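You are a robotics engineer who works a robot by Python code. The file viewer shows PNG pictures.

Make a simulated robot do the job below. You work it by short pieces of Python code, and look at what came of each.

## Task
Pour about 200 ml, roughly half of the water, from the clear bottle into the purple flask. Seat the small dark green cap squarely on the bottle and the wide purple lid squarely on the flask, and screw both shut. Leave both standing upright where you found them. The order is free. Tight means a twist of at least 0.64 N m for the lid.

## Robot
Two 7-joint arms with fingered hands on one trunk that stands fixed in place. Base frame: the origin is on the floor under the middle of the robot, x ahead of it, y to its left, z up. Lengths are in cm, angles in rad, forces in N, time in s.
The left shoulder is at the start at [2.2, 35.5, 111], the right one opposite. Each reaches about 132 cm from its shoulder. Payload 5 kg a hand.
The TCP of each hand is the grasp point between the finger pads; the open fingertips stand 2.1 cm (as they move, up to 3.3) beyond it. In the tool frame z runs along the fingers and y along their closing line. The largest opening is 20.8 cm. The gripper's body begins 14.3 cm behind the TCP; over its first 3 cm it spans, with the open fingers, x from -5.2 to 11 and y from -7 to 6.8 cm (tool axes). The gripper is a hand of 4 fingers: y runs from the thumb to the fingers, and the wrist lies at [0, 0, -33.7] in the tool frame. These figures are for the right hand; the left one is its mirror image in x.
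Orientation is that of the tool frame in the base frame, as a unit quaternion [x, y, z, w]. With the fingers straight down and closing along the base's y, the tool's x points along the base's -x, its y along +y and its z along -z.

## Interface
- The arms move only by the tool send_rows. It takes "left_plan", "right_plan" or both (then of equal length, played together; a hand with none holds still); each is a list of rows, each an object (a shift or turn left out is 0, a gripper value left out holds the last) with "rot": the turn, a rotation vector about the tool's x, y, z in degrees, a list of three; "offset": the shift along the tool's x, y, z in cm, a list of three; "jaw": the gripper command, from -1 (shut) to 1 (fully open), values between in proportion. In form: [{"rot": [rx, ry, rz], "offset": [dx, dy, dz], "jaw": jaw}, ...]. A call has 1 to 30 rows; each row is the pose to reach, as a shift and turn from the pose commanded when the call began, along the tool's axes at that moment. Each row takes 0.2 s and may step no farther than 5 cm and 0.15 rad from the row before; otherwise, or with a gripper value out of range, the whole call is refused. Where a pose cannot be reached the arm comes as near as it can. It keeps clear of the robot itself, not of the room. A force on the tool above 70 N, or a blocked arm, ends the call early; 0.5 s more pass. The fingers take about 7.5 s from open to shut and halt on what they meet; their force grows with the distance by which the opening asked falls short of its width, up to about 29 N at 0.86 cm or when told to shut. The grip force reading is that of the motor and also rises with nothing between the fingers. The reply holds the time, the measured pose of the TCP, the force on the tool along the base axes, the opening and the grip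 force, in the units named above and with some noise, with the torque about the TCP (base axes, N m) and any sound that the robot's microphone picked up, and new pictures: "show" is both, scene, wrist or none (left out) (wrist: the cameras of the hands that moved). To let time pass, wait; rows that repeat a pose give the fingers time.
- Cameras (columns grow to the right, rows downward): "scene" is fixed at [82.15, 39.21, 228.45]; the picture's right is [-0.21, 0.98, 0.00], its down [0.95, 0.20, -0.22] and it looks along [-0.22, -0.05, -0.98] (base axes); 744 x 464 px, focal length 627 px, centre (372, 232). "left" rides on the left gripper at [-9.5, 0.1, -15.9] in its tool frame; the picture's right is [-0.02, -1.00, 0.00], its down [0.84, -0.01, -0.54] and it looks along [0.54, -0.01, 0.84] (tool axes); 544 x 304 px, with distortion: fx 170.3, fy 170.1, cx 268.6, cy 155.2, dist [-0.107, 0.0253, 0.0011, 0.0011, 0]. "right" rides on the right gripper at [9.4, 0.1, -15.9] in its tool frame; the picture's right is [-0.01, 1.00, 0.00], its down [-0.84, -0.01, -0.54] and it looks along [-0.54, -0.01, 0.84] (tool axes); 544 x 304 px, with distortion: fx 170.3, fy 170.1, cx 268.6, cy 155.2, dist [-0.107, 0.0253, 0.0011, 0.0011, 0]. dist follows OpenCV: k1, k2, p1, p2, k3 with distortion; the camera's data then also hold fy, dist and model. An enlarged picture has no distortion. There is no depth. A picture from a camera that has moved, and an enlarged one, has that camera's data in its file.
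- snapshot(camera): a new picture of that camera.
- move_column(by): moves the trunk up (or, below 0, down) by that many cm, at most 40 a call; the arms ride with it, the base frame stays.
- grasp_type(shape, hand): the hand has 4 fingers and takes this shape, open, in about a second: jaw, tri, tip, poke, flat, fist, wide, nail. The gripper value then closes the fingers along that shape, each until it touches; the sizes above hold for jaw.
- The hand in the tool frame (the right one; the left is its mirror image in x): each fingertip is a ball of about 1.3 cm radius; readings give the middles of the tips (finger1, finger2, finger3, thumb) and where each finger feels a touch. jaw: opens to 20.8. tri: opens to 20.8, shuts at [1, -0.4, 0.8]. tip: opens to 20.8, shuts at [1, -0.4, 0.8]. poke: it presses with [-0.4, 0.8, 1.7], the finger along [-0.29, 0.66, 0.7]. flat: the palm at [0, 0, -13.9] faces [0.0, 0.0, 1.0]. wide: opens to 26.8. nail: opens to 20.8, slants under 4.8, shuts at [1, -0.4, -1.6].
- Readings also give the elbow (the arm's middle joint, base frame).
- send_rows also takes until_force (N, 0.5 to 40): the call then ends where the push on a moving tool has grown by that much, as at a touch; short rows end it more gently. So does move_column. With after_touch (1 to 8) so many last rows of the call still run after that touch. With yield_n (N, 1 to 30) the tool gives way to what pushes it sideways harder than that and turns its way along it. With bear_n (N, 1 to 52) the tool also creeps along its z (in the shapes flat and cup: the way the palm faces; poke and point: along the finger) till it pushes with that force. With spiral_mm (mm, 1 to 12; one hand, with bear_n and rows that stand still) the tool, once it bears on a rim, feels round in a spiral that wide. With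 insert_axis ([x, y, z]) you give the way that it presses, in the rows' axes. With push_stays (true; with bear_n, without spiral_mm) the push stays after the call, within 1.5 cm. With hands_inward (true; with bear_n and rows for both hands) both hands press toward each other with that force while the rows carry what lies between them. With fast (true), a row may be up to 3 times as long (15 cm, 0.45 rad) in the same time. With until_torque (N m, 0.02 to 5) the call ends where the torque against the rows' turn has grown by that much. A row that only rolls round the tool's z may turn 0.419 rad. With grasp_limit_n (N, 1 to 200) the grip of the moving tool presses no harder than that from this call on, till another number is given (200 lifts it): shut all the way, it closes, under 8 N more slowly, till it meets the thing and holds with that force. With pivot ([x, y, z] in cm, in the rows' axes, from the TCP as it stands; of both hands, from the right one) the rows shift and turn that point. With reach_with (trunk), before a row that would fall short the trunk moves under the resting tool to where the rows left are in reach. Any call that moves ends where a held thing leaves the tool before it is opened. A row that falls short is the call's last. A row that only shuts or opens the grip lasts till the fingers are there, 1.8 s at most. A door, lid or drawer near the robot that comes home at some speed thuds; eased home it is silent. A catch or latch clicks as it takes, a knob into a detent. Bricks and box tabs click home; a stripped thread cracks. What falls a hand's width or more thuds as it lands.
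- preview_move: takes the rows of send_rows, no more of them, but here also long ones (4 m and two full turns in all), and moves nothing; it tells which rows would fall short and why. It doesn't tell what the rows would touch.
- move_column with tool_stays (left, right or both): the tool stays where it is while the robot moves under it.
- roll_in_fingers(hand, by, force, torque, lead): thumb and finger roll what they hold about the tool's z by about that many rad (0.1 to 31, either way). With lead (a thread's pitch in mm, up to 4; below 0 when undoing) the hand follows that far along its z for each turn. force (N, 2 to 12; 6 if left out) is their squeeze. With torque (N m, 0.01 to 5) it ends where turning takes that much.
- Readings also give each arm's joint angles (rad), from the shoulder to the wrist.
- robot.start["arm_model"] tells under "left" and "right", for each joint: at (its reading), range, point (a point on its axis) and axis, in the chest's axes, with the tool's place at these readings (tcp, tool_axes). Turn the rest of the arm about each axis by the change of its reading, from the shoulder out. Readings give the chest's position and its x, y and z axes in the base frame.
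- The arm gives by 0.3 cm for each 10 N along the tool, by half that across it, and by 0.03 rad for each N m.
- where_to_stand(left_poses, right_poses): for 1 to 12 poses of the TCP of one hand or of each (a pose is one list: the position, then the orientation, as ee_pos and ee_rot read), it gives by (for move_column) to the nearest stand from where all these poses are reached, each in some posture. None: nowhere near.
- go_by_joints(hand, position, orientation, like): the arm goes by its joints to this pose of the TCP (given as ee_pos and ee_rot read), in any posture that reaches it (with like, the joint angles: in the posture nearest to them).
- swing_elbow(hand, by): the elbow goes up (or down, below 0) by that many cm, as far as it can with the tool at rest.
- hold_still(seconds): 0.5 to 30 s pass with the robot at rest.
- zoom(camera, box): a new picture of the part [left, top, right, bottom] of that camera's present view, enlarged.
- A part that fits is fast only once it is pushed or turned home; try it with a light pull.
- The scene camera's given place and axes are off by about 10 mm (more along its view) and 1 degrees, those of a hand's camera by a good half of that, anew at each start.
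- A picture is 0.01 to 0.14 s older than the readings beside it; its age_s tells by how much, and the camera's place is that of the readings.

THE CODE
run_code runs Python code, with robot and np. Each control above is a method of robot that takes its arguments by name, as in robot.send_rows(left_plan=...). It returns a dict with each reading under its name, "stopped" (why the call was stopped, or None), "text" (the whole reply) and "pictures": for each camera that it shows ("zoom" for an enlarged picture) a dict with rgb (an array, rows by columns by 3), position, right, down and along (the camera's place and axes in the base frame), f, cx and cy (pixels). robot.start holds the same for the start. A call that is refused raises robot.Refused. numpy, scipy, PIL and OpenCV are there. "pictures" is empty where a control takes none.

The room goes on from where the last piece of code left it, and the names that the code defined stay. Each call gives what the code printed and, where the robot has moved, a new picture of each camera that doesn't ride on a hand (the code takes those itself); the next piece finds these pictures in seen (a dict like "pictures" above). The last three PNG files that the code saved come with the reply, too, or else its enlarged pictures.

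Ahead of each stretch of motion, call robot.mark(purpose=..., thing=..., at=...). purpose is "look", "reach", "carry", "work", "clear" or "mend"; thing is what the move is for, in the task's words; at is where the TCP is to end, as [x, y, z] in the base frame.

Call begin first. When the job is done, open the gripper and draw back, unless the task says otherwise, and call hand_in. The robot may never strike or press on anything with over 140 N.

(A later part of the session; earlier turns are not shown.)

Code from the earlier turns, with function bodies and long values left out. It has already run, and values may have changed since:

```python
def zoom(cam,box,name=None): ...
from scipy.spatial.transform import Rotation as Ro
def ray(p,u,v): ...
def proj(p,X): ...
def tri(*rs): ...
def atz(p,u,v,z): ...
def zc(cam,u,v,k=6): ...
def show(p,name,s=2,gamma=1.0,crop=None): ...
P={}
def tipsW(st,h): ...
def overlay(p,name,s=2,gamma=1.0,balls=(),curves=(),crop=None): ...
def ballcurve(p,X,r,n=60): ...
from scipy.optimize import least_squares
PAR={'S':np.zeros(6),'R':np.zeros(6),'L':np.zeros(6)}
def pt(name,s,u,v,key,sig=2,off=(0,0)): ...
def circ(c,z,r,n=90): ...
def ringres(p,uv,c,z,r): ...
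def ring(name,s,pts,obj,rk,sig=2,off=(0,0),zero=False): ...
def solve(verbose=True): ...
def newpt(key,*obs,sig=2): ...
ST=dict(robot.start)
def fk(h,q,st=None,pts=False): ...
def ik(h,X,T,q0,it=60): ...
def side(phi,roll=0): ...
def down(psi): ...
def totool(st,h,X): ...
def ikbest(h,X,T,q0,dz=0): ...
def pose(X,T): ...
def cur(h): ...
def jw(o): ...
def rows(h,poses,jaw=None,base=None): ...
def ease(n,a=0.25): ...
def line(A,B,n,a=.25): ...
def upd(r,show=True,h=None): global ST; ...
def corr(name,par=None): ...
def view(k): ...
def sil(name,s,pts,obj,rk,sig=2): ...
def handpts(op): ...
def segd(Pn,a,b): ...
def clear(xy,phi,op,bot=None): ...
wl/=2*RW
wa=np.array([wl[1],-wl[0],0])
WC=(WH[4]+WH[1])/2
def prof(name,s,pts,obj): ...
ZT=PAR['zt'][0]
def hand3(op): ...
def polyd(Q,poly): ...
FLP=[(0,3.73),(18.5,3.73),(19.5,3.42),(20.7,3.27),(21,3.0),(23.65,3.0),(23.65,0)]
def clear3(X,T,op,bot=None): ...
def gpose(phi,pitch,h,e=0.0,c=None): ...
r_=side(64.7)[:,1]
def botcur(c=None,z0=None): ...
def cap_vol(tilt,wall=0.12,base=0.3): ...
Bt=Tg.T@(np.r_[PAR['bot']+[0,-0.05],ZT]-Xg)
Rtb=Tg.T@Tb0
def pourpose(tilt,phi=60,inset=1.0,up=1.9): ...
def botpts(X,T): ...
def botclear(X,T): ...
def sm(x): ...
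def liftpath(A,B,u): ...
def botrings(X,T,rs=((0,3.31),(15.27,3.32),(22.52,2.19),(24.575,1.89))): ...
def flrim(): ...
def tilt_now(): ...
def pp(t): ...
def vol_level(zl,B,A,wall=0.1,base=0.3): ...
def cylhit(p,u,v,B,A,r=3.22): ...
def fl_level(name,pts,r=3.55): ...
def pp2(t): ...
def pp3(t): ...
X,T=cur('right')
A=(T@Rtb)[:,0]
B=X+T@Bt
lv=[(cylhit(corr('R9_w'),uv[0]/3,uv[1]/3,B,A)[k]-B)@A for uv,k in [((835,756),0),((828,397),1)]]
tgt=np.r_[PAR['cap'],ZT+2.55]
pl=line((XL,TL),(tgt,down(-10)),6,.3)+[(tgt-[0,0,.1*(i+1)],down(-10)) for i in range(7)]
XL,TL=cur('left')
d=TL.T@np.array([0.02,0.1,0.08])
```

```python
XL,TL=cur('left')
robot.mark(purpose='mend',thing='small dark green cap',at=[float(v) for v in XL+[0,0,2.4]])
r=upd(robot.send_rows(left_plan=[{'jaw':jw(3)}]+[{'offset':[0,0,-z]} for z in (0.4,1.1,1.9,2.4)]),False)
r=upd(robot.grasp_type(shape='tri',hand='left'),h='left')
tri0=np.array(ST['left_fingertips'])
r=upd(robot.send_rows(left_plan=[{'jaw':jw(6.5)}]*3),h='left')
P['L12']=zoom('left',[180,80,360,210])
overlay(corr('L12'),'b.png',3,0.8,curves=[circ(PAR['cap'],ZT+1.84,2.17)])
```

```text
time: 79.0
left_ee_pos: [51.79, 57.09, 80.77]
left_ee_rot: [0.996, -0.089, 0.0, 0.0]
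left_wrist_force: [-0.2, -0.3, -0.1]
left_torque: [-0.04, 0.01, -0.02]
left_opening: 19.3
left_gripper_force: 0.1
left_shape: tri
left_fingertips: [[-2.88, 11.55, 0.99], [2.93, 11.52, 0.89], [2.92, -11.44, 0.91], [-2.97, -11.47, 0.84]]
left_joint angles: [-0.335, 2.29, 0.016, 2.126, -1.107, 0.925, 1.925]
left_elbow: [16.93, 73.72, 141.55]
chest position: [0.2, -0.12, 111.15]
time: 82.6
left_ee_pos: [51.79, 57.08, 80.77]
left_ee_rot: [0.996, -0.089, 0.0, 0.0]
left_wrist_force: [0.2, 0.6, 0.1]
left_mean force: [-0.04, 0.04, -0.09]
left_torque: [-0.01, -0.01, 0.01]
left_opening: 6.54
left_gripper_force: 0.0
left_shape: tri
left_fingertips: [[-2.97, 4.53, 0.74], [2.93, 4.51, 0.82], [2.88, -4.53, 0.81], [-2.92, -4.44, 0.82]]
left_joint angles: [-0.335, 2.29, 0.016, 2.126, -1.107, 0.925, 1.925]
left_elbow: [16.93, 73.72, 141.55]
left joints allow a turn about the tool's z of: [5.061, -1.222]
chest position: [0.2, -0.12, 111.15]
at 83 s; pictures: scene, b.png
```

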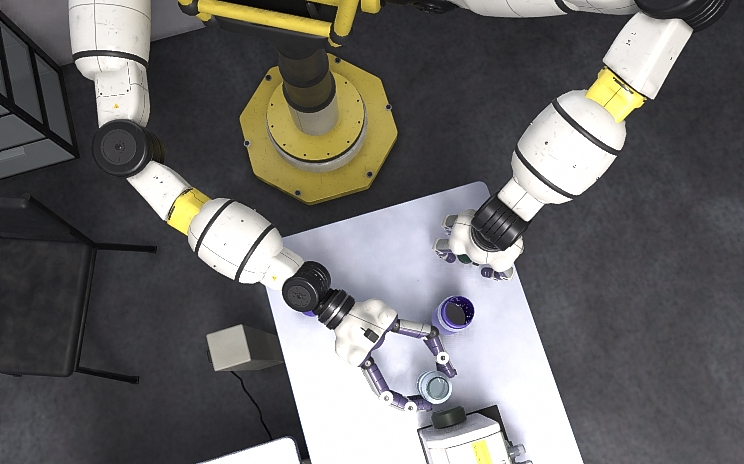

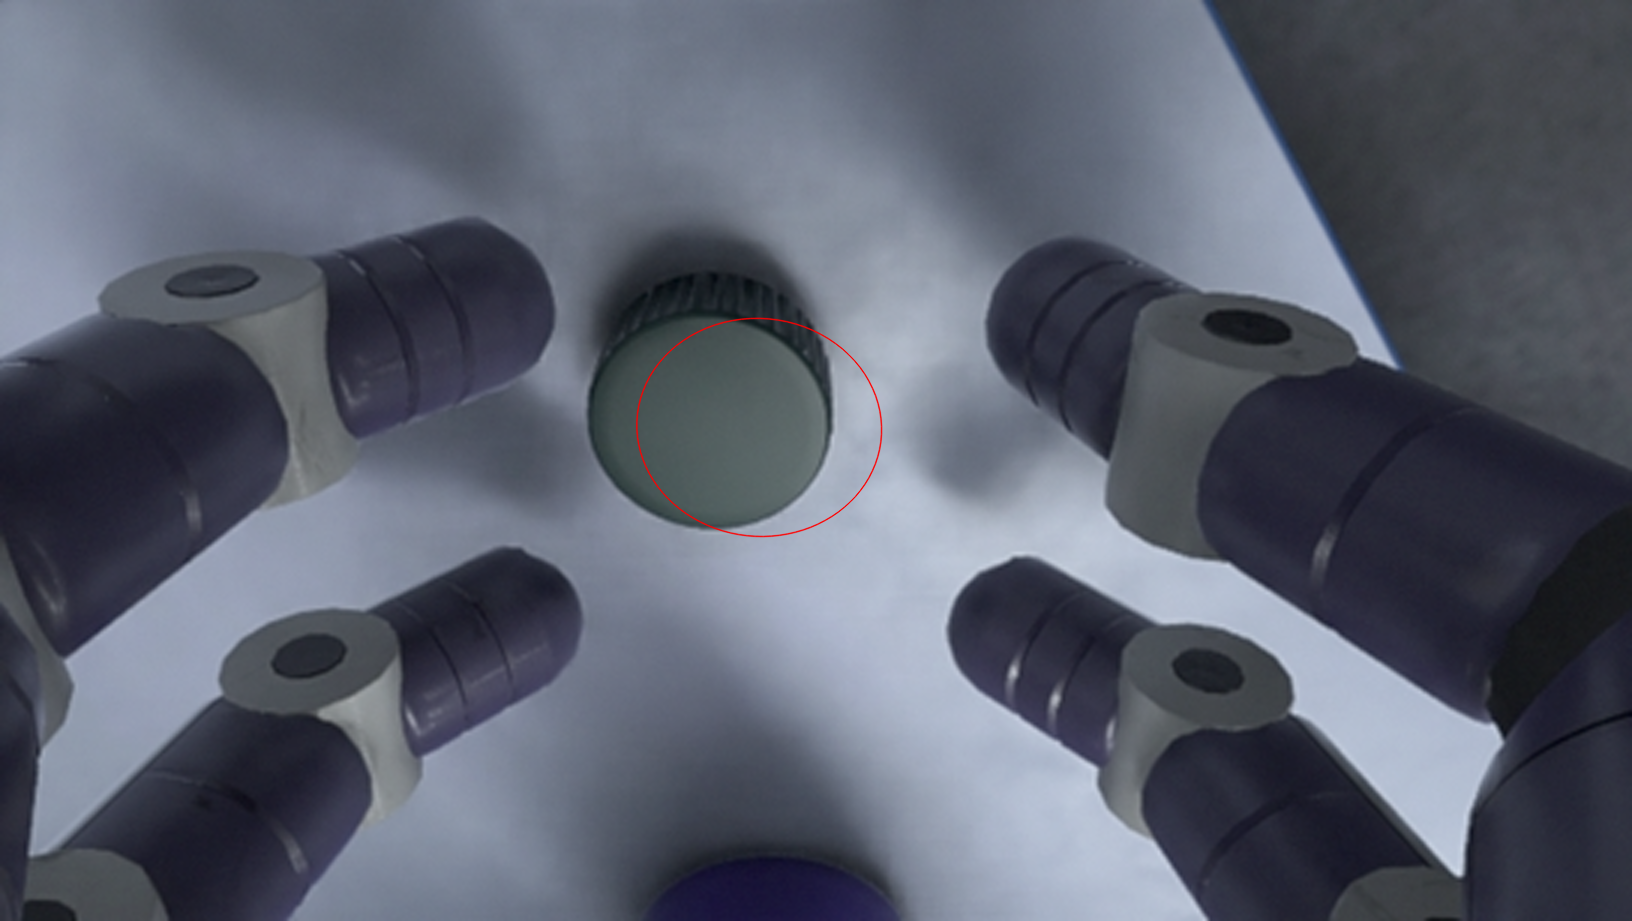

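```python
def fitring(name,s,pts,z,r,c0):
    p=corr(name);uv=np.array(pts,float)/s
    o=least_squares(lambda c:ringres(p,uv,c,z,r)*s,np.array(c0,float));return o.x,o.fun
c,e=fitring('L12',3,[(588,415),(710,310),(832,420),(710,528)],ZT+1.84,2.17,PAR['cap']);print(c,e)
XL,TL=cur('left')
tgt=np.r_[c,78.42]+2.92*TL[:,0]
robot.mark(purpose='reach',thing='small dark green cap',at=[float(v) for v in tgt])
pl=[(np.r_[XL[:2]+(tgt-XL)[:2]*sm((i+1)/7),XL[2]+(tgt-XL)[2]*sm((i+1)/9)],TL) for i in range(9)]
r=upd(robot.send_rows(left_plan=rows('left',pl,jw(5.6)),until_force=4),h='left');print(tgt)
P['L13']=zoom('left',[215,80,315,170])
overlay(corr('L13'),'b.png',3,0.8,curves=[circ(c,ZT+1.84,2.17),tipsW(ST,'left')[[0,3]]])
print(totool(ST,'left',np.r_[c,ZT+1.84]))
```

```text
[51.475 56.095] [-1.04  -0.703 -1.058 -1.076]
time: 85.0
left_ee_pos: [54.39, 55.65, 78.51]
left_ee_rot: [0.996, -0.088, -0.001, 0.0]
left_wrist_force: [0.1, 0.6, -0.3]
left_torque: [0.02, 0.0, -0.01]
left_opening: 5.58
left_gripper_force: 0.1
left_shape: tri
left_fingertips: [[-2.94, 4.04, 0.78], [2.96, 4.02, 0.81], [2.86, -4.0, 0.88], [-2.89, -4.1, 0.78]]
left_joint angles: [-0.452, 2.323, 0.084, 2.082, -1.105, 0.881, 1.95]
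left_elbow: [20.61, 72.36, 141.14]
left joints allow a turn about the tool's z of: [5.061, -1.222]
chest position: [0.21, -0.12, 111.15]
[54.348 55.577 78.42 ]
[-2.947  0.073  0.389]
at 85 s; pictures: scene, b.png
```

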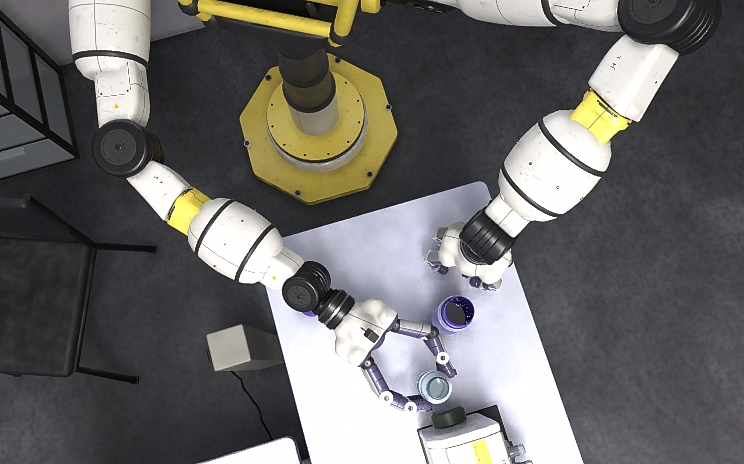

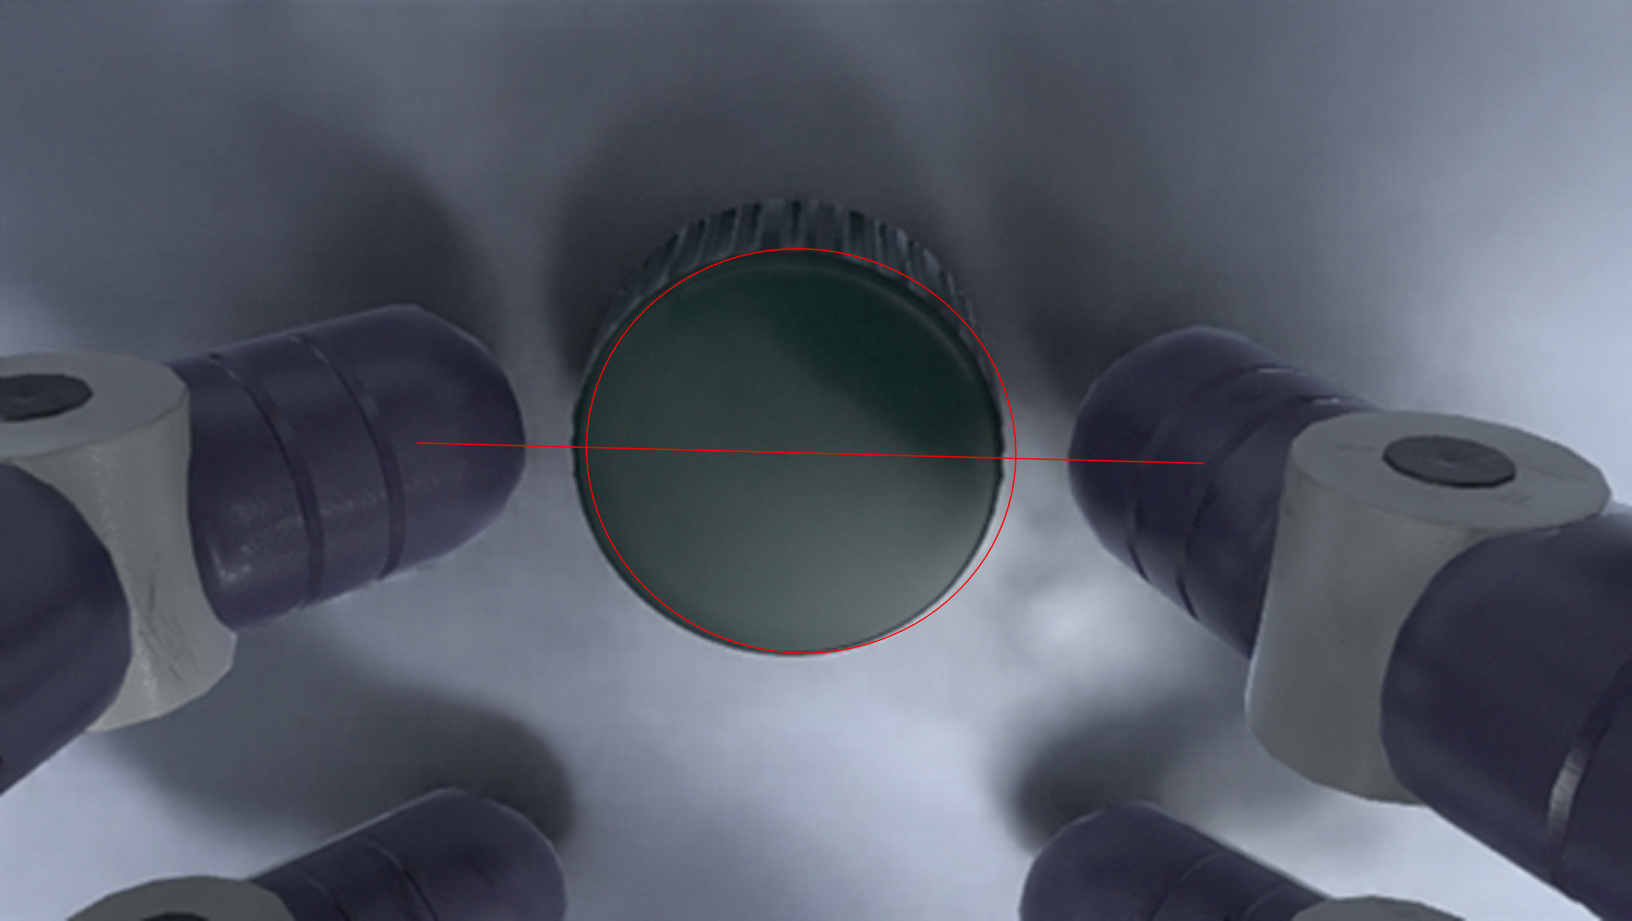

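```python
o=[0,0.05,0.14]
r=upd(robot.send_rows(left_plan=[{'offset':o},{'offset':o,'jaw':-1},{'offset':o,'jaw':-1},{'offset':o,'jaw':-1}],grasp_limit_n=15),h='left')
P['L14']=zoom('left',[215,80,315,170])
overlay(corr('L14'),'b.png',3,0.7,curves=[circ(c,ZT+1.84,2.17),tipsW(ST,'left')[[0,3]]])
```

```text
time: 88.1
left_ee_pos: [54.34, 55.5, 78.35]
left_ee_rot: [0.996, -0.089, 0.0, 0.0]
left_wrist_force: [-0.1, 0.0, 1.0]
left_mean force: [-0.13, -0.14, 0.07]
left_torque: [0.02, 0.01, 0.0]
left_opening: 2.8
left_gripper_force: 14.5
left_shape: tri
left_fingertips: [[-2.94, 3.11, 0.87], [2.89, 1.24, 0.55], [2.85, -0.87, 0.67], [-2.89, -3.14, 0.81]]
left_touch: [[-2.74, 2.18, 0.79], -, -, [-2.85, -2.09, 0.69]]
left_joint angles: [-0.454, 2.325, 0.084, 2.084, -1.107, 0.878, 1.951]
left_elbow: [21.22, 72.66, 140.98]
left joints allow a turn about the tool's z of: [5.061, -1.222]
chest position: [0.2, -0.12, 111.15]
at 88 s; pictures: scene, b.png
```

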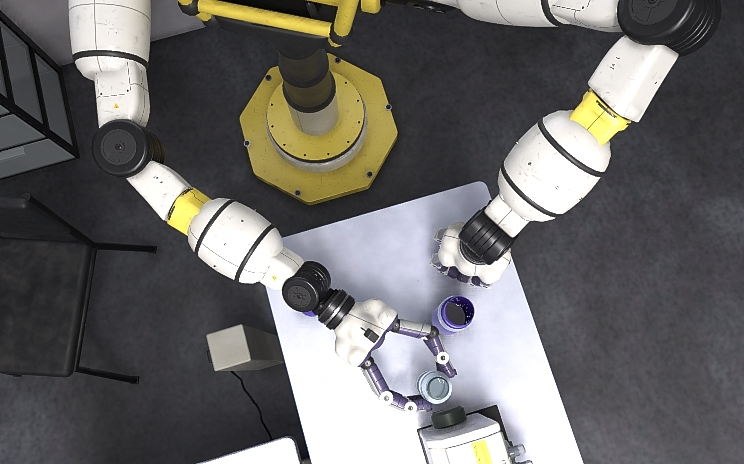

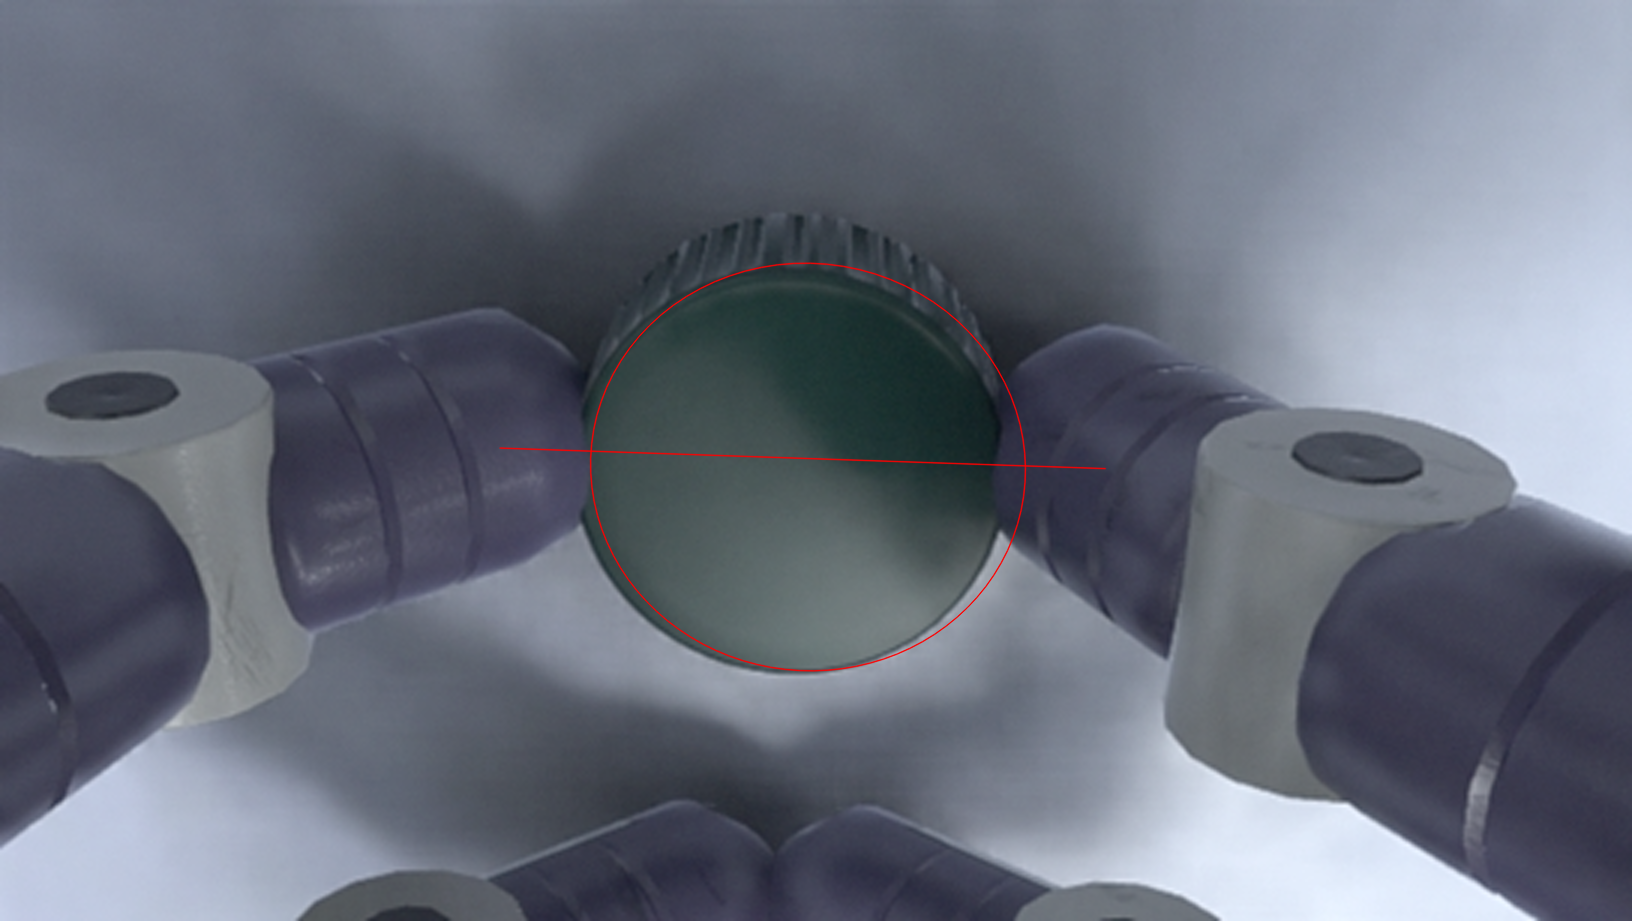

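```python
def onplane(name,s,u,v,a):
    o,d=ray(corr(name),u/s,v/s);X=o+d*(a-(o-WC)@wa)/(d@wa);return ((X-WC)@wl,X[2])
MP=np.array([onplane('R1_botT',3,u,v,3.3) for u,v in [(612,165),(640,120),(745,38),(1010,22),(1140,90),(1185,150),(1295,480)]]);print(MP)
CAPT=np.array([-2.85,0.05,2.15])   # cap's lower rim centre in the left tool
def lefthand(tn,tf):
    out=[]
    for x,t,sg,kn,dip in ((-2.9,tn,-1,(9.2,-7.58),(6.95,-2.6)),(2.9,tf,-1,(8.75,-7.35),(7.95,-2.1)),(-2.9,tn,1,(8.75,-7.35),(7.95,-2.1)),(2.9,tf,1,(8.75,-7.35),(7.95,-2.1))):
        d=t-5.85
        ch=np.array([(4.85,-14.4),(kn[0]+.3*d,kn[1]),(dip[0]+.82*d,dip[1]-.17*d),(t,0.8)])*[sg,1]
        for a,b,r in zip(ch[:-1],ch[1:],(1.6,1.5,1.4)):
            for s in np.linspace(0,1,10): out.append([x,*(a+(b-a)*s),r])
        out.append([x,*ch[2],1.8]);out.append([x,*ch[1],2.0])
    return np.array(out)
from matplotlib.path import Path as MPath
def mclear(X,T,tn=3.12,tf=1.1):
    H=lefthand(tn,tf);W=X+H[:,:3]@T.T;D=W-WC
    poly=np.vstack([[[MP[0,0],70]],MP,[[MP[-1,0],70]]]);Q=np.c_[D@wl,W[:,2]]
    d2=np.where(MPath(poly).contains_points(Q),0,polyd(Q,poly));d1=np.maximum(2.9-D@wa,0)
    return round(float((np.hypot(d1,d2)-H[:,3]).min()),2)
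Xr,Tr=cur('right');NECK=Xr+Tr@Bt+(Tr@Rtb)[:,0]*24.5;print(NECK)
for psi in range(0,-300,-15):
    T=down(psi);X=NECK-T@CAPT-[0,0,1.7];print(psi,mclear(X,T),mclear(X,T,4.1,4.1))
```

```text
[[  7.554 101.465]
 [  6.796 102.143]
 [  4.322 103.25 ]
 [ -1.05  103.16 ]
 [ -3.519 102.084]
 [ -4.394 101.201]
 [ -6.845  96.09 ]]
Traceback (most recent call last):
  File "code41", line 15, in <module>
    from matplotlib.path import Path as MPath
ModuleNotFoundError: No module named 'matplotlib'
at 88 s; pictures: none, as the robot has not moved
```

```python
def mclear(X,T,tn=3.12,tf=1.1):
    H=lefthand(tn,tf);W=X+H[:,:3]@T.T;D=W-WC
    l=D@wl;d2=np.hypot(np.maximum(np.abs(l-.3)-7.5,0),np.maximum(W[:,2]-103.4,0));d1=np.maximum(2.9-D@wa,0)   # the machine as a whole box
    return round(float((np.hypot(d1,d2)-H[:,3]).min()),2)
Xr,Tr=cur('right');NECK=Xr+Tr@Bt+(Tr@Rtb)[:,0]*24.5;print(NECK)
for psi in range(75,-300,-15):
    T=down(psi);X=NECK-T@CAPT-[0,0,1.8];print(psi,mclear(X+[0,0,.8],T),mclear(X,T),mclear(X,T,4.1,4.1))
for psi in (40,-45,-250):
    T=down(psi);print(psi,ikbest('left',NECK-T@CAPT,T,np.array([-.6,2.2,.5,1.1,-.5,1.3,1.95+np.radians(psi)])))
```

```text
[ 83.946  53.177 100.989]
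75 0.2 0.08 -1.59
60 0.07 0.07 -1.23
45 0.4 0.4 -0.3
30 1.2 1.19 1.16
15 0.52 0.52 -0.04
0 0.05 0.05 -1.11
-15 0.06 -0.02 -1.62
-30 0.55 0.32 -1.55
-45 1.43 1.06 -0.88
-60 2.39 1.95 0.33
-75 2.51 2.07 1.59
-90 2.93 2.54 2.11
-105 3.63 3.35 2.98
-120 4.58 4.48 4.1
-135 5.7 5.65 5.42
-150 6.91 6.87 6.85
-165 5.72 5.71 5.53
-180 4.35 4.34 3.96
-195 3.16 3.14 2.59
-210 2.24 2.2 1.54
-225 1.65 1.57 0.86
-240 1.42 1.34 0.6
-255 1.58 1.37 -0.55
-270 0.81 0.55 -1.36
-285 0.2 0.08 -1.59
40 (array([-1.016,  2.508,  1.008,  0.984, -1.095,  1.642,  2.511]), 0.06, 0.0, array([ 39.865,  63.07 , 131.812]))
-45 (array([-1.026,  2.524,  1.05 ,  1.026, -1.108,  1.643,  1.095]), 0.04, 0.0, array([ 40.414,  62.307, 131.809]))
-250 (array([-0.954,  2.442,  0.966,  1.114, -1.087,  1.619, -2.507]), 0.12, 0.0, array([ 36.979,  65.89 , 132.875]))
at 88 s; pictures: none, as the robot has not moved
```

```python
def bez(ps,s):
    ps=[np.array(p,float) for p in ps]
    while len(ps)>1: ps=[a*(1-s)+b*s for a,b in zip(ps[:-1],ps[1:])]
    return ps[0]
def bezpath(ps,n,a=.25):
    u=np.linspace(0,1,400);Q=np.array([bez(ps,s) for s in u]);L=np.r_[0,np.cumsum(np.linalg.norm(np.diff(Q,axis=0),axis=1))]
    e=ease(n,a);return [bez(ps,np.interp(s*L[-1],L,u)) for s in e],e
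XL,TL=cur('left');PSI=-42
tgt=NECK+[0,0,1.0]-down(PSI)@CAPT
Xs,e=bezpath([XL,XL+[0,0,22],XL+[0,0,38],tgt+[-8,0,7],tgt+[0,0,4],tgt],28)
pl=[(X,down(-10+(PSI+10)*sm((s-.15)/.8))) for X,s in zip(Xs,e)]
def lfl(X,T,tn=3.12,tf=1.1):
    H=lefthand(tn,tf);W=X+H[:,:3]@T.T
    return round(float((polyd(np.c_[W[:,2]-ZT,np.linalg.norm(W[:,:2]-PAR['fl'],axis=1)],FLP)-H[:,3]).min()),1)
print([lfl(*p) for p in pl],[mclear(*p) for p in pl][-6:],np.array(Xs)[::3])
pv=robot.preview_move(left_plan=rows('left',pl))['text'];print(pv)
if pv.startswith('every') and min(lfl(*p) for p in pl)>2:
    robot.mark(purpose='carry',thing='small dark green cap',at=[float(v) for v in tgt-[0,0,1.8]])
    r=upd(robot.send_rows(left_plan=rows('left',pl)));print(tgt)
    P['R15']=zoom('right',[220,0,320,90]);P['L15']=zoom('left',[215,80,315,170]);P['S_15']=zc('scene',437,385)
    def capcur():
        X,T=cur('left');t=np.linspace(0,2*np.pi,60)
        return [X+(CAPT+np.c_[2.17*np.cos(t),2.17*np.sin(t),dz+0*t])@T.T for dz in (0,-1.84)]
    overlay(corr('R15'),'a.png',3,0.6,curves=capcur()+botrings(*cur('right'))[2:]);overlay(corr('L15'),'b.png',3,0.7,curves=capcur()+botrings(*cur('right'),((17.2,3.32),(22.52,2.19),(24.5,1.89))));show(P['S_15'],'c.png',1.5,.7)
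```

```text
[5.6, 5.6, 5.6, 5.6, 5.5, 5.5, 5.4, 5.2, 4.7, 4.3, 4.0, 3.2, 2.9, 3.8, 5.2, 6.5, 7.2, 7.6, 7.7, 7.6, 7.9, 8.6, 9.3, 10.0, 10.4, 10.3, 10.1, 10.0] [6.12, 4.58, 3.32, 2.43, 1.99, 1.87] [[ 54.34   55.5    78.546]
 [ 54.346  55.499  81.493]
 [ 54.509  55.471  87.972]
 [ 55.554  55.293  96.143]
 [ 58.753  54.769 103.668]
 [ 65.152  53.78  108.593]
 [ 73.171  52.649 109.856]
 [ 81.013  51.709 108.452]
 [ 85.495  51.329 105.765]
 [ 86.098  51.308 104.139]]
every row is in reach
left fingertips at the last pose, as now bent (base frame): [[81.9, 51.0, 103.3], [87.5, 48.7, 103.5], [88.9, 50.1, 103.5], [86.1, 55.7, 103.3]]
time: 94.0
left_ee_pos: [86.21, 51.38, 104.1]
left_ee_rot: [0.934, -0.357, -0.001, 0.0]
left_wrist_force: [-0.1, -1.6, 0.0]
left_torque: [0.01, 0.06, 0.0]
left_opening: 2.8
left_gripper_force: 15.3
left_shape: tri
left_fingertips: [[-2.94, 3.11, 0.87], [2.89, 1.24, 0.55], [2.85, -0.87, 0.67], [-2.89, -3.14, 0.81]]
left_touch: [[-2.65, 2.25, 0.72], -, -, [-2.83, -2.14, 0.71]]
left_joint angles: [-0.977, 2.559, 0.941, 0.998, -1.021, 1.618, 1.114]
left_elbow: [40.38, 61.05, 133.5]
right_ee_pos: [83.48, 52.45, 90.52]
right_ee_rot: [0.647, 0.41, 0.541, -0.346]
right_wrist_force: [0.0, 0.0, 0.5]
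right_torque: [-0.06, 0.02, 0.01]
right_opening: 5.8
right_gripper_force: 22.1
right_shape: jaw
right_fingertips: [[2.85, 4.24, 0.84], [-3.02, 4.24, 0.84], [-2.85, -4.0, 0.76], [3.05, -4.02, 0.78]]
right_touch: [[2.9, 3.26, 0.67], [-2.92, 3.31, 0.93], [-2.93, -3.11, 0.86], [3.02, -3.26, 0.82]]
right_joint angles: [1.389, -0.229, -1.618, 0.983, 0.527, -0.115, 2.478]
right_elbow: [50.16, -20.39, 101.93]
left joints allow a turn about the tool's z of: [4.189, -1.745]
chest position: [0.21, -0.11, 111.17]
[ 86.098  51.308 104.139]
at 94 s; pictures: scene, a.png, b.png, c.png
```

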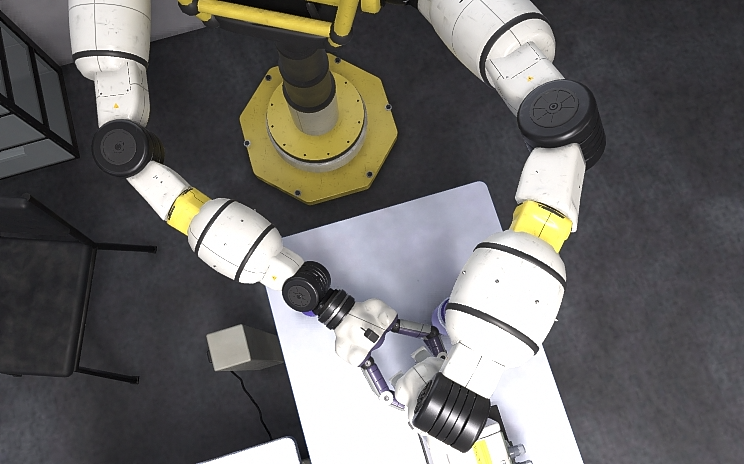

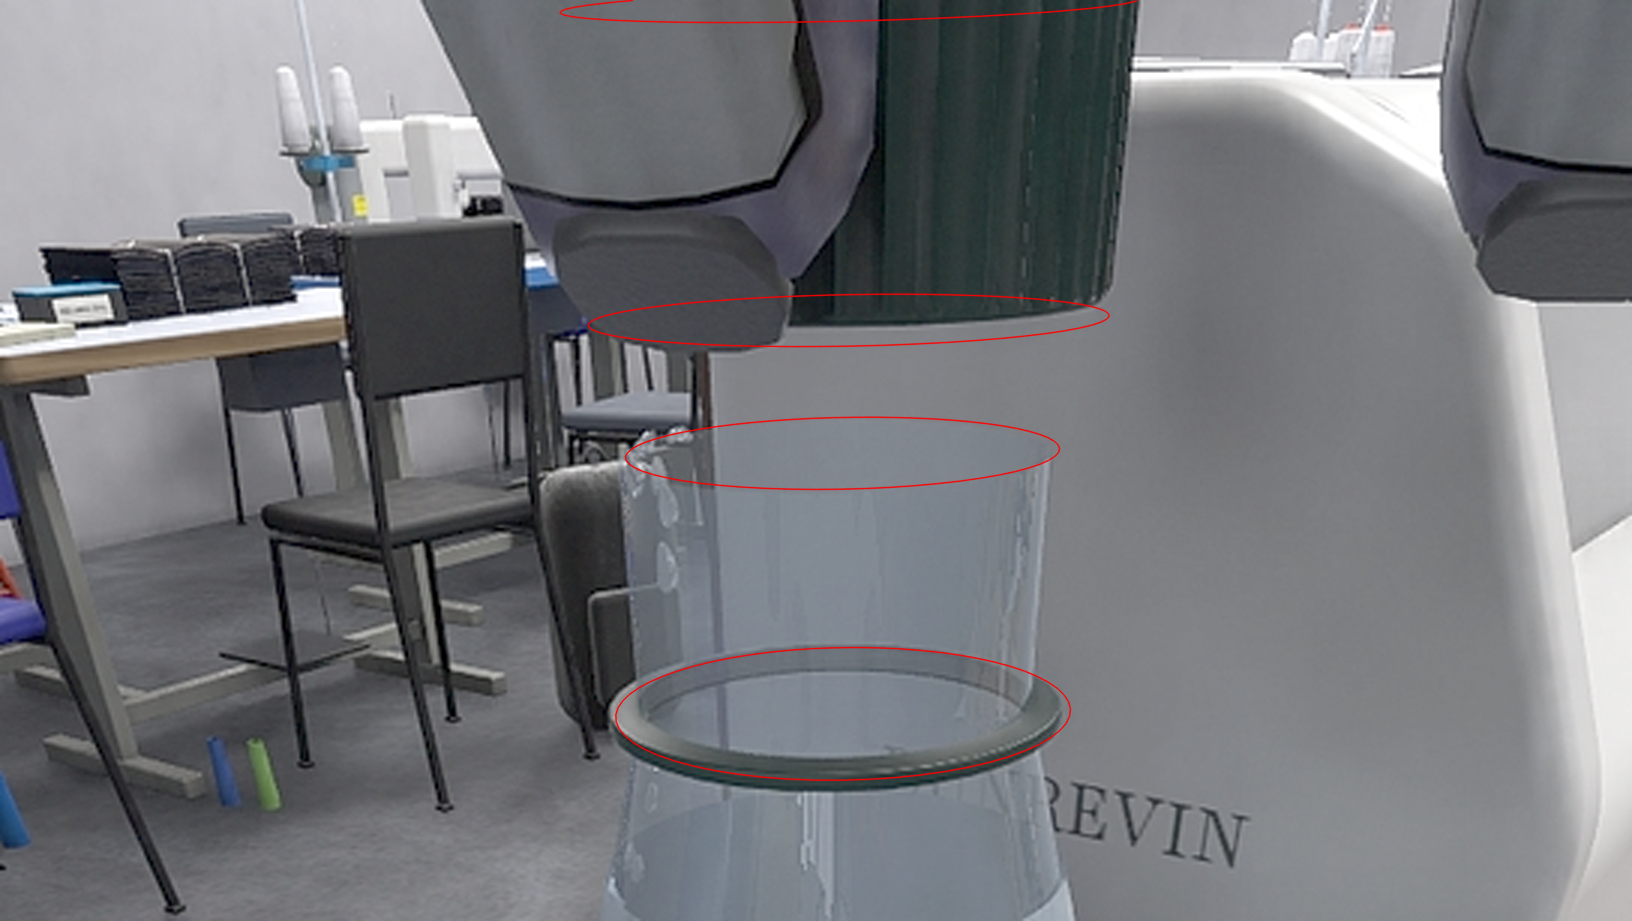

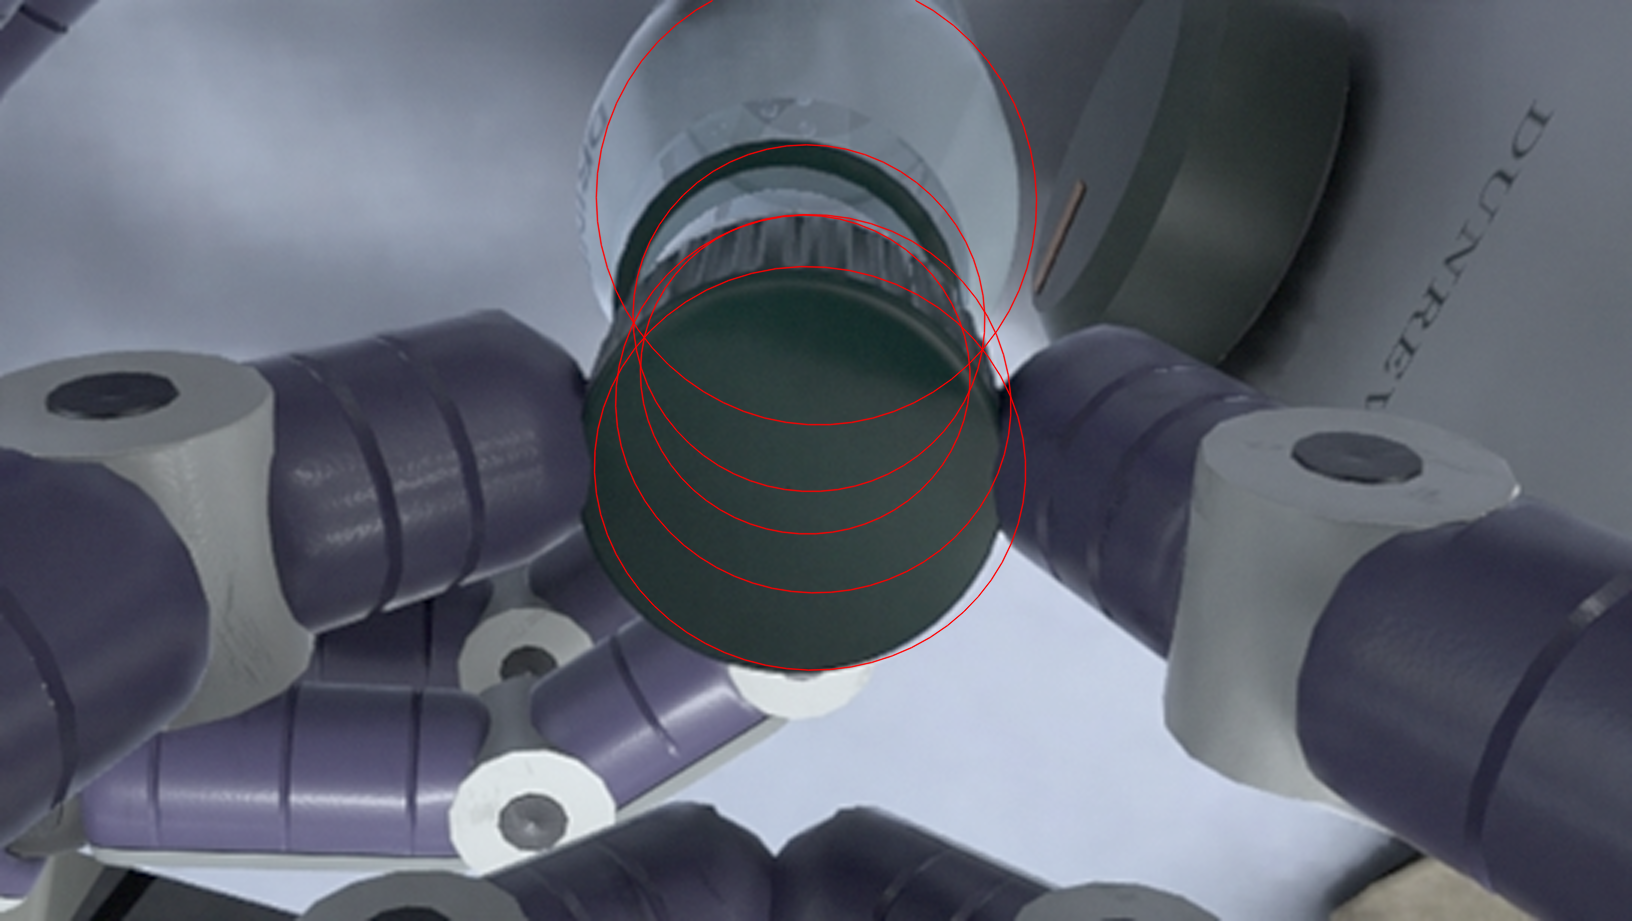

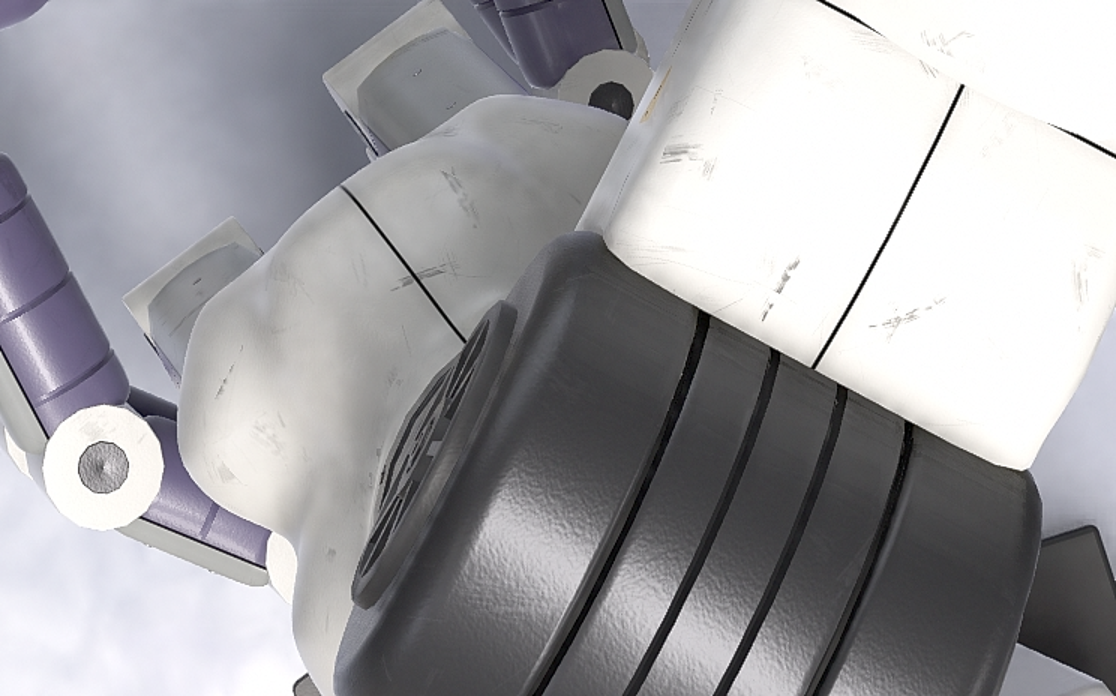

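```python
XL,TL=cur('left');cz=(XL+TL@CAPT)[2]
cc,e1=fitring('L15',3,[(792,267),(792,673),(640,611),(942,616),(583,515),(998,535)],cz+1.84,2.17,NECK[:2])
cn,e2=fitring('L15',3,[(788,141),(616,305),(650,209),(925,207),(954,262)],NECK[2]-2.0,2.19,NECK[:2])
print(cc,e1,cn,e2,'left cam: cap-neck',cc-cn,TL.T@np.r_[cc-cn,0])
p=corr('R15')
def lat(u,v):
    o,d=ray(p,u/3,v/3);w=NECK[:2]-o[:2];return (d[0]*w[1]-d[1]*w[0])/np.linalg.norm(d[:2])
print([round(lat(*x),3) for x in [(1131,50),(1112,280),(622,470),(1053,460),(610,720),(1064,715)]], 'left cam lateral',(cc-cn)@r_[:2])
print('kin',XL+TL@CAPT-NECK, Ro.from_matrix(down(PSI).T@TL).as_rotvec(degrees=True))
```

```text
[83.954 53.097] [ 1.131  1.553  0.577 -0.873 -0.231  0.777] [83.801 53.02 ] [ 1.329 -1.735 -0.528 -0.027 -2.245] left cam: cap-neck [0.154 0.077] [ 0.063 -0.16  -0.   ]
[np.float64(2.197), np.float64(2.217), np.float64(-1.913), np.float64(1.857), np.float64(-2.228), np.float64(2.149)] left cam lateral 0.10618789842710251
kin [0.103 0.068 0.966] [-0.041 -0.107 -0.164]
at 94 s; pictures: none, as the robot has not moved
```

```python
XL,TL=cur('left')
pl=[(XL+np.r_[np.array([-.11,-.09])*min(1,(i+1)/2),-0.18*(i+1)],TL) for i in range(15)]
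r=upd(robot.send_rows(left_plan=rows('left',pl),until_force=3))
XL2,TL2=cur('left');print(XL2-XL,'kin',XL2+TL2@CAPT-NECK)
def pics(n):
    P['R%d'%n]=zoom('right',[220,0,320,90]);P['L%d'%n]=zoom('left',[215,80,315,170])
    show(P['R%d'%n],'a.png',2.5,0.6);show(P['L%d'%n],'b.png',2.5,0.7)
pics(16)
```

```text
time: 97.5
left_ee_pos: [86.06, 51.25, 101.74]
left_ee_rot: [0.935, -0.356, -0.001, 0.001]
left_wrist_force: [-0.2, -1.0, -0.1]
left_torque: [-0.01, 0.03, -0.01]
left_opening: 2.79
left_gripper_force: 14.9
left_shape: tri
left_fingertips: [[-2.94, 3.11, 0.87], [2.89, 1.24, 0.55], [2.85, -0.87, 0.67], [-2.89, -3.14, 0.81]]
left_touch: [[-2.69, 2.13, 0.82], -, -, [-2.75, -2.09, 0.75]]
left_joint angles: [-0.988, 2.546, 0.925, 1.037, -1.021, 1.578, 1.129]
left_elbow: [39.95, 61.42, 133.26]
right_ee_pos: [83.52, 52.47, 90.53]
right_ee_rot: [0.648, 0.41, 0.541, -0.346]
right_wrist_force: [0.6, 0.8, 0.4]
right_torque: [-0.02, 0.1, 0.0]
right_opening: 5.8
right_gripper_force: 22.4
right_shape: jaw
right_fingertips: [[2.85, 4.24, 0.84], [-3.02, 4.24, 0.84], [-2.85, -4.0, 0.76], [3.05, -4.02, 0.78]]
right_touch: [[2.88, 3.13, 0.68], [-2.95, 3.26, 0.89], [-2.89, -3.05, 0.91], [3.04, -3.18, 0.85]]
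right_joint angles: [1.391, -0.23, -1.621, 0.981, 0.532, -0.113, 2.482]
right_elbow: [50.18, -20.16, 101.97]
left joints allow a turn about the tool's z of: [4.189, -1.745]
chest position: [0.2, -0.12, 111.17]
stopped in row 15 (left hand): the force on the tool changed by as much as was asked; the commanded pose now lies on the row's line, as far along as the tool got
[-0.15 -0.13 -2.36] kin [-0.053 -0.072 -1.395]
at 98 s; pictures: scene, a.png, b.png
```

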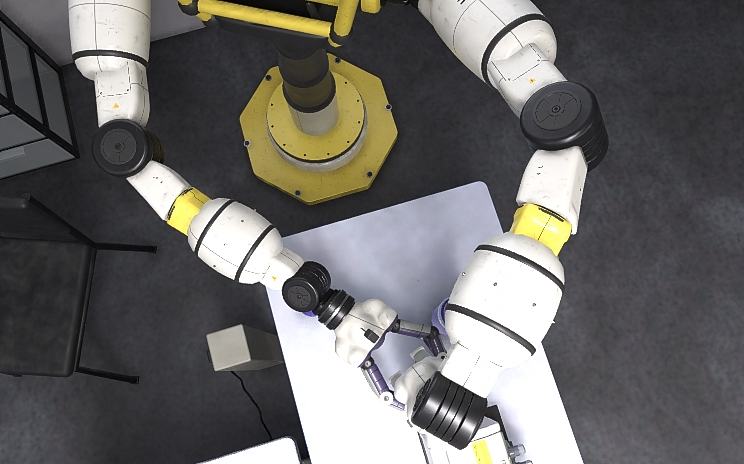

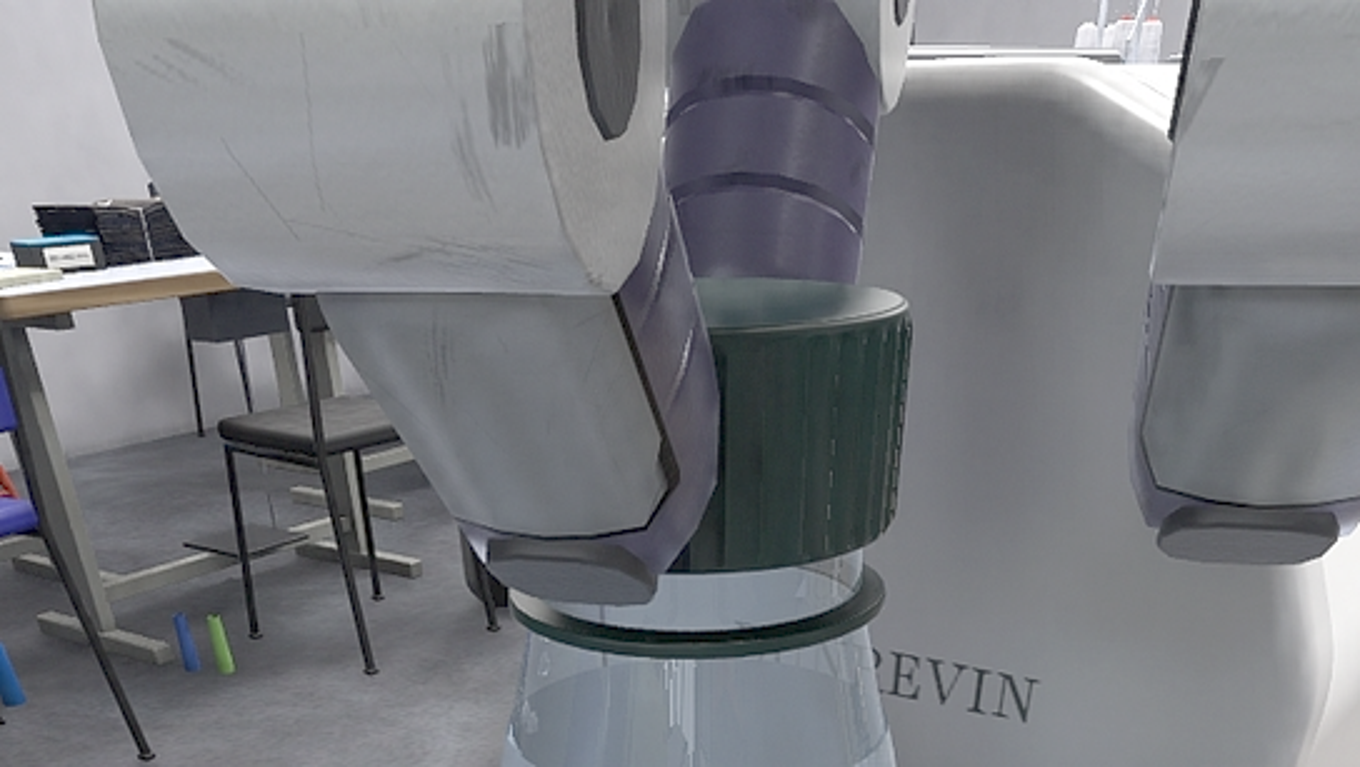

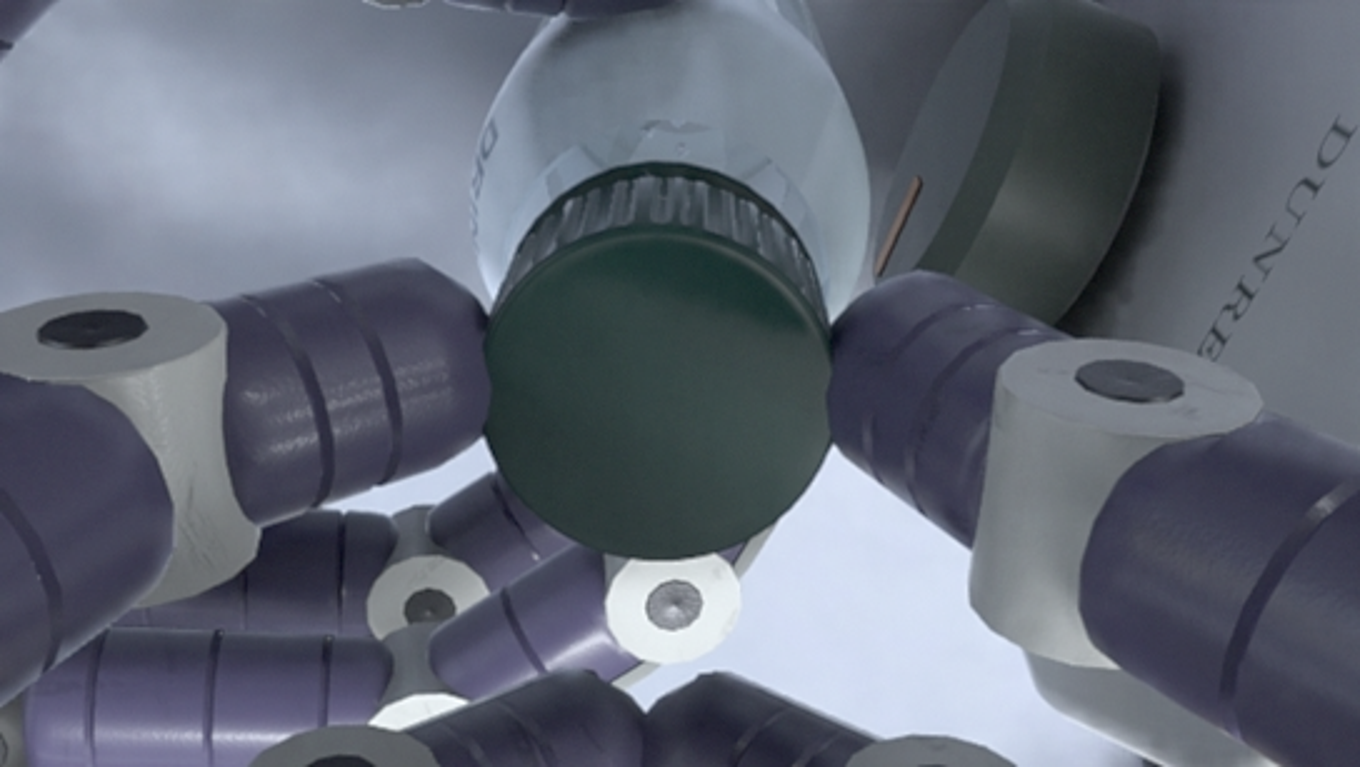

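```python
PIV=[-2.82,0.1,1.0]
def turnrows(deg,n,a=.15,dz=0): return [{'rot':[0,0,float(deg*s)],'offset':[0,0,float(dz*s)]} for s in ease(n,a)]
def psi_now(): T=cur('left')[1];return np.degrees(np.arctan2(T[1,0],T[0,0]))
def report(piv):
    X,T=cur('left');c=X+T@piv
    tl=np.array(ST['left_torque'])+np.cross((X-c)/100,ST['left_wrist_force'])
    tr=np.array(ST['right_torque'])+np.cross((cur('right')[0]-c)/100,ST['right_wrist_force'])
    print('psi',round(psi_now(),1),'centre',c,'twist left/right',tl[2].round(2),tr[2].round(2))
XL,TL=cur('left');cpt=XL+TL@PIV
print(robot.preview_move(left_plan=rows('left',[(cpt-down(PSI-a)@PIV,down(PSI-a)) for a in np.arange(15,180,15)]))['text'])
robot.mark(purpose='work',thing='small dark green cap',at=[float(v) for v in cpt-down(-232)@PIV])
r=upd(robot.send_rows(left_plan=turnrows(190,30),pivot=PIV,bear_n=3,until_torque=0.35,grasp_limit_n=20));report(PIV);pics(17)
```

```text
every row is in reach
left fingertips at the last pose, as now bent (base frame): [[85.4, 55.9, 100.9], [79.3, 56.8, 101.1], [78.4, 55.0, 101.1], [82.5, 50.3, 100.9]]
time: 103.9
left_ee_pos: [81.98, 55.28, 101.38]
left_ee_rot: [0.436, 0.9, -0.001, 0.003]
left_wrist_force: [1.6, -1.4, 2.6]
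left_torque: [0.02, -0.09, 0.05]
left_opening: 2.84
left_gripper_force: 20.6
left_shape: tri
left_fingertips: [[-2.94, 3.11, 0.87], [2.89, 1.24, 0.55], [2.92, -0.67, 0.48], [-2.84, -3.05, 0.73]]
left_touch: [[-2.82, 2.26, 0.68], -, -, [-2.85, -2.1, 0.75]]
left_joint angles: [-1.011, 2.391, 1.08, 1.178, -1.169, 1.634, -2.133]
left_elbow: [36.66, 67.82, 130.4]
right_ee_pos: [83.49, 52.47, 90.52]
right_ee_rot: [0.648, 0.411, 0.541, -0.343]
right_wrist_force: [-1.6, 1.5, -0.6]
right_torque: [-0.12, -0.04, -0.02]
right_opening: 5.8
right_gripper_force: 22.4
right_shape: jaw
right_fingertips: [[2.85, 4.24, 0.84], [-3.02, 4.24, 0.84], [-2.85, -4.0, 0.76], [2.92, -4.25, 0.79]]
right_touch: [[2.91, 3.16, 0.68], [-2.94, 3.3, 0.88], [-2.88, -3.1, 0.88], [2.89, -3.24, 0.74]]
right_joint angles: [1.391, -0.23, -1.62, 0.981, 0.531, -0.117, 2.477]
right_elbow: [50.21, -20.31, 101.84]
left joints allow a turn about the tool's z of: [0.873, -5.236]
chest position: [0.19, -0.14, 111.17]
psi 128.3 centre [ 83.811  53.125 100.398] twist left/right 0.04 -0.04
at 104 s; pictures: scene, a.png, b.png
```

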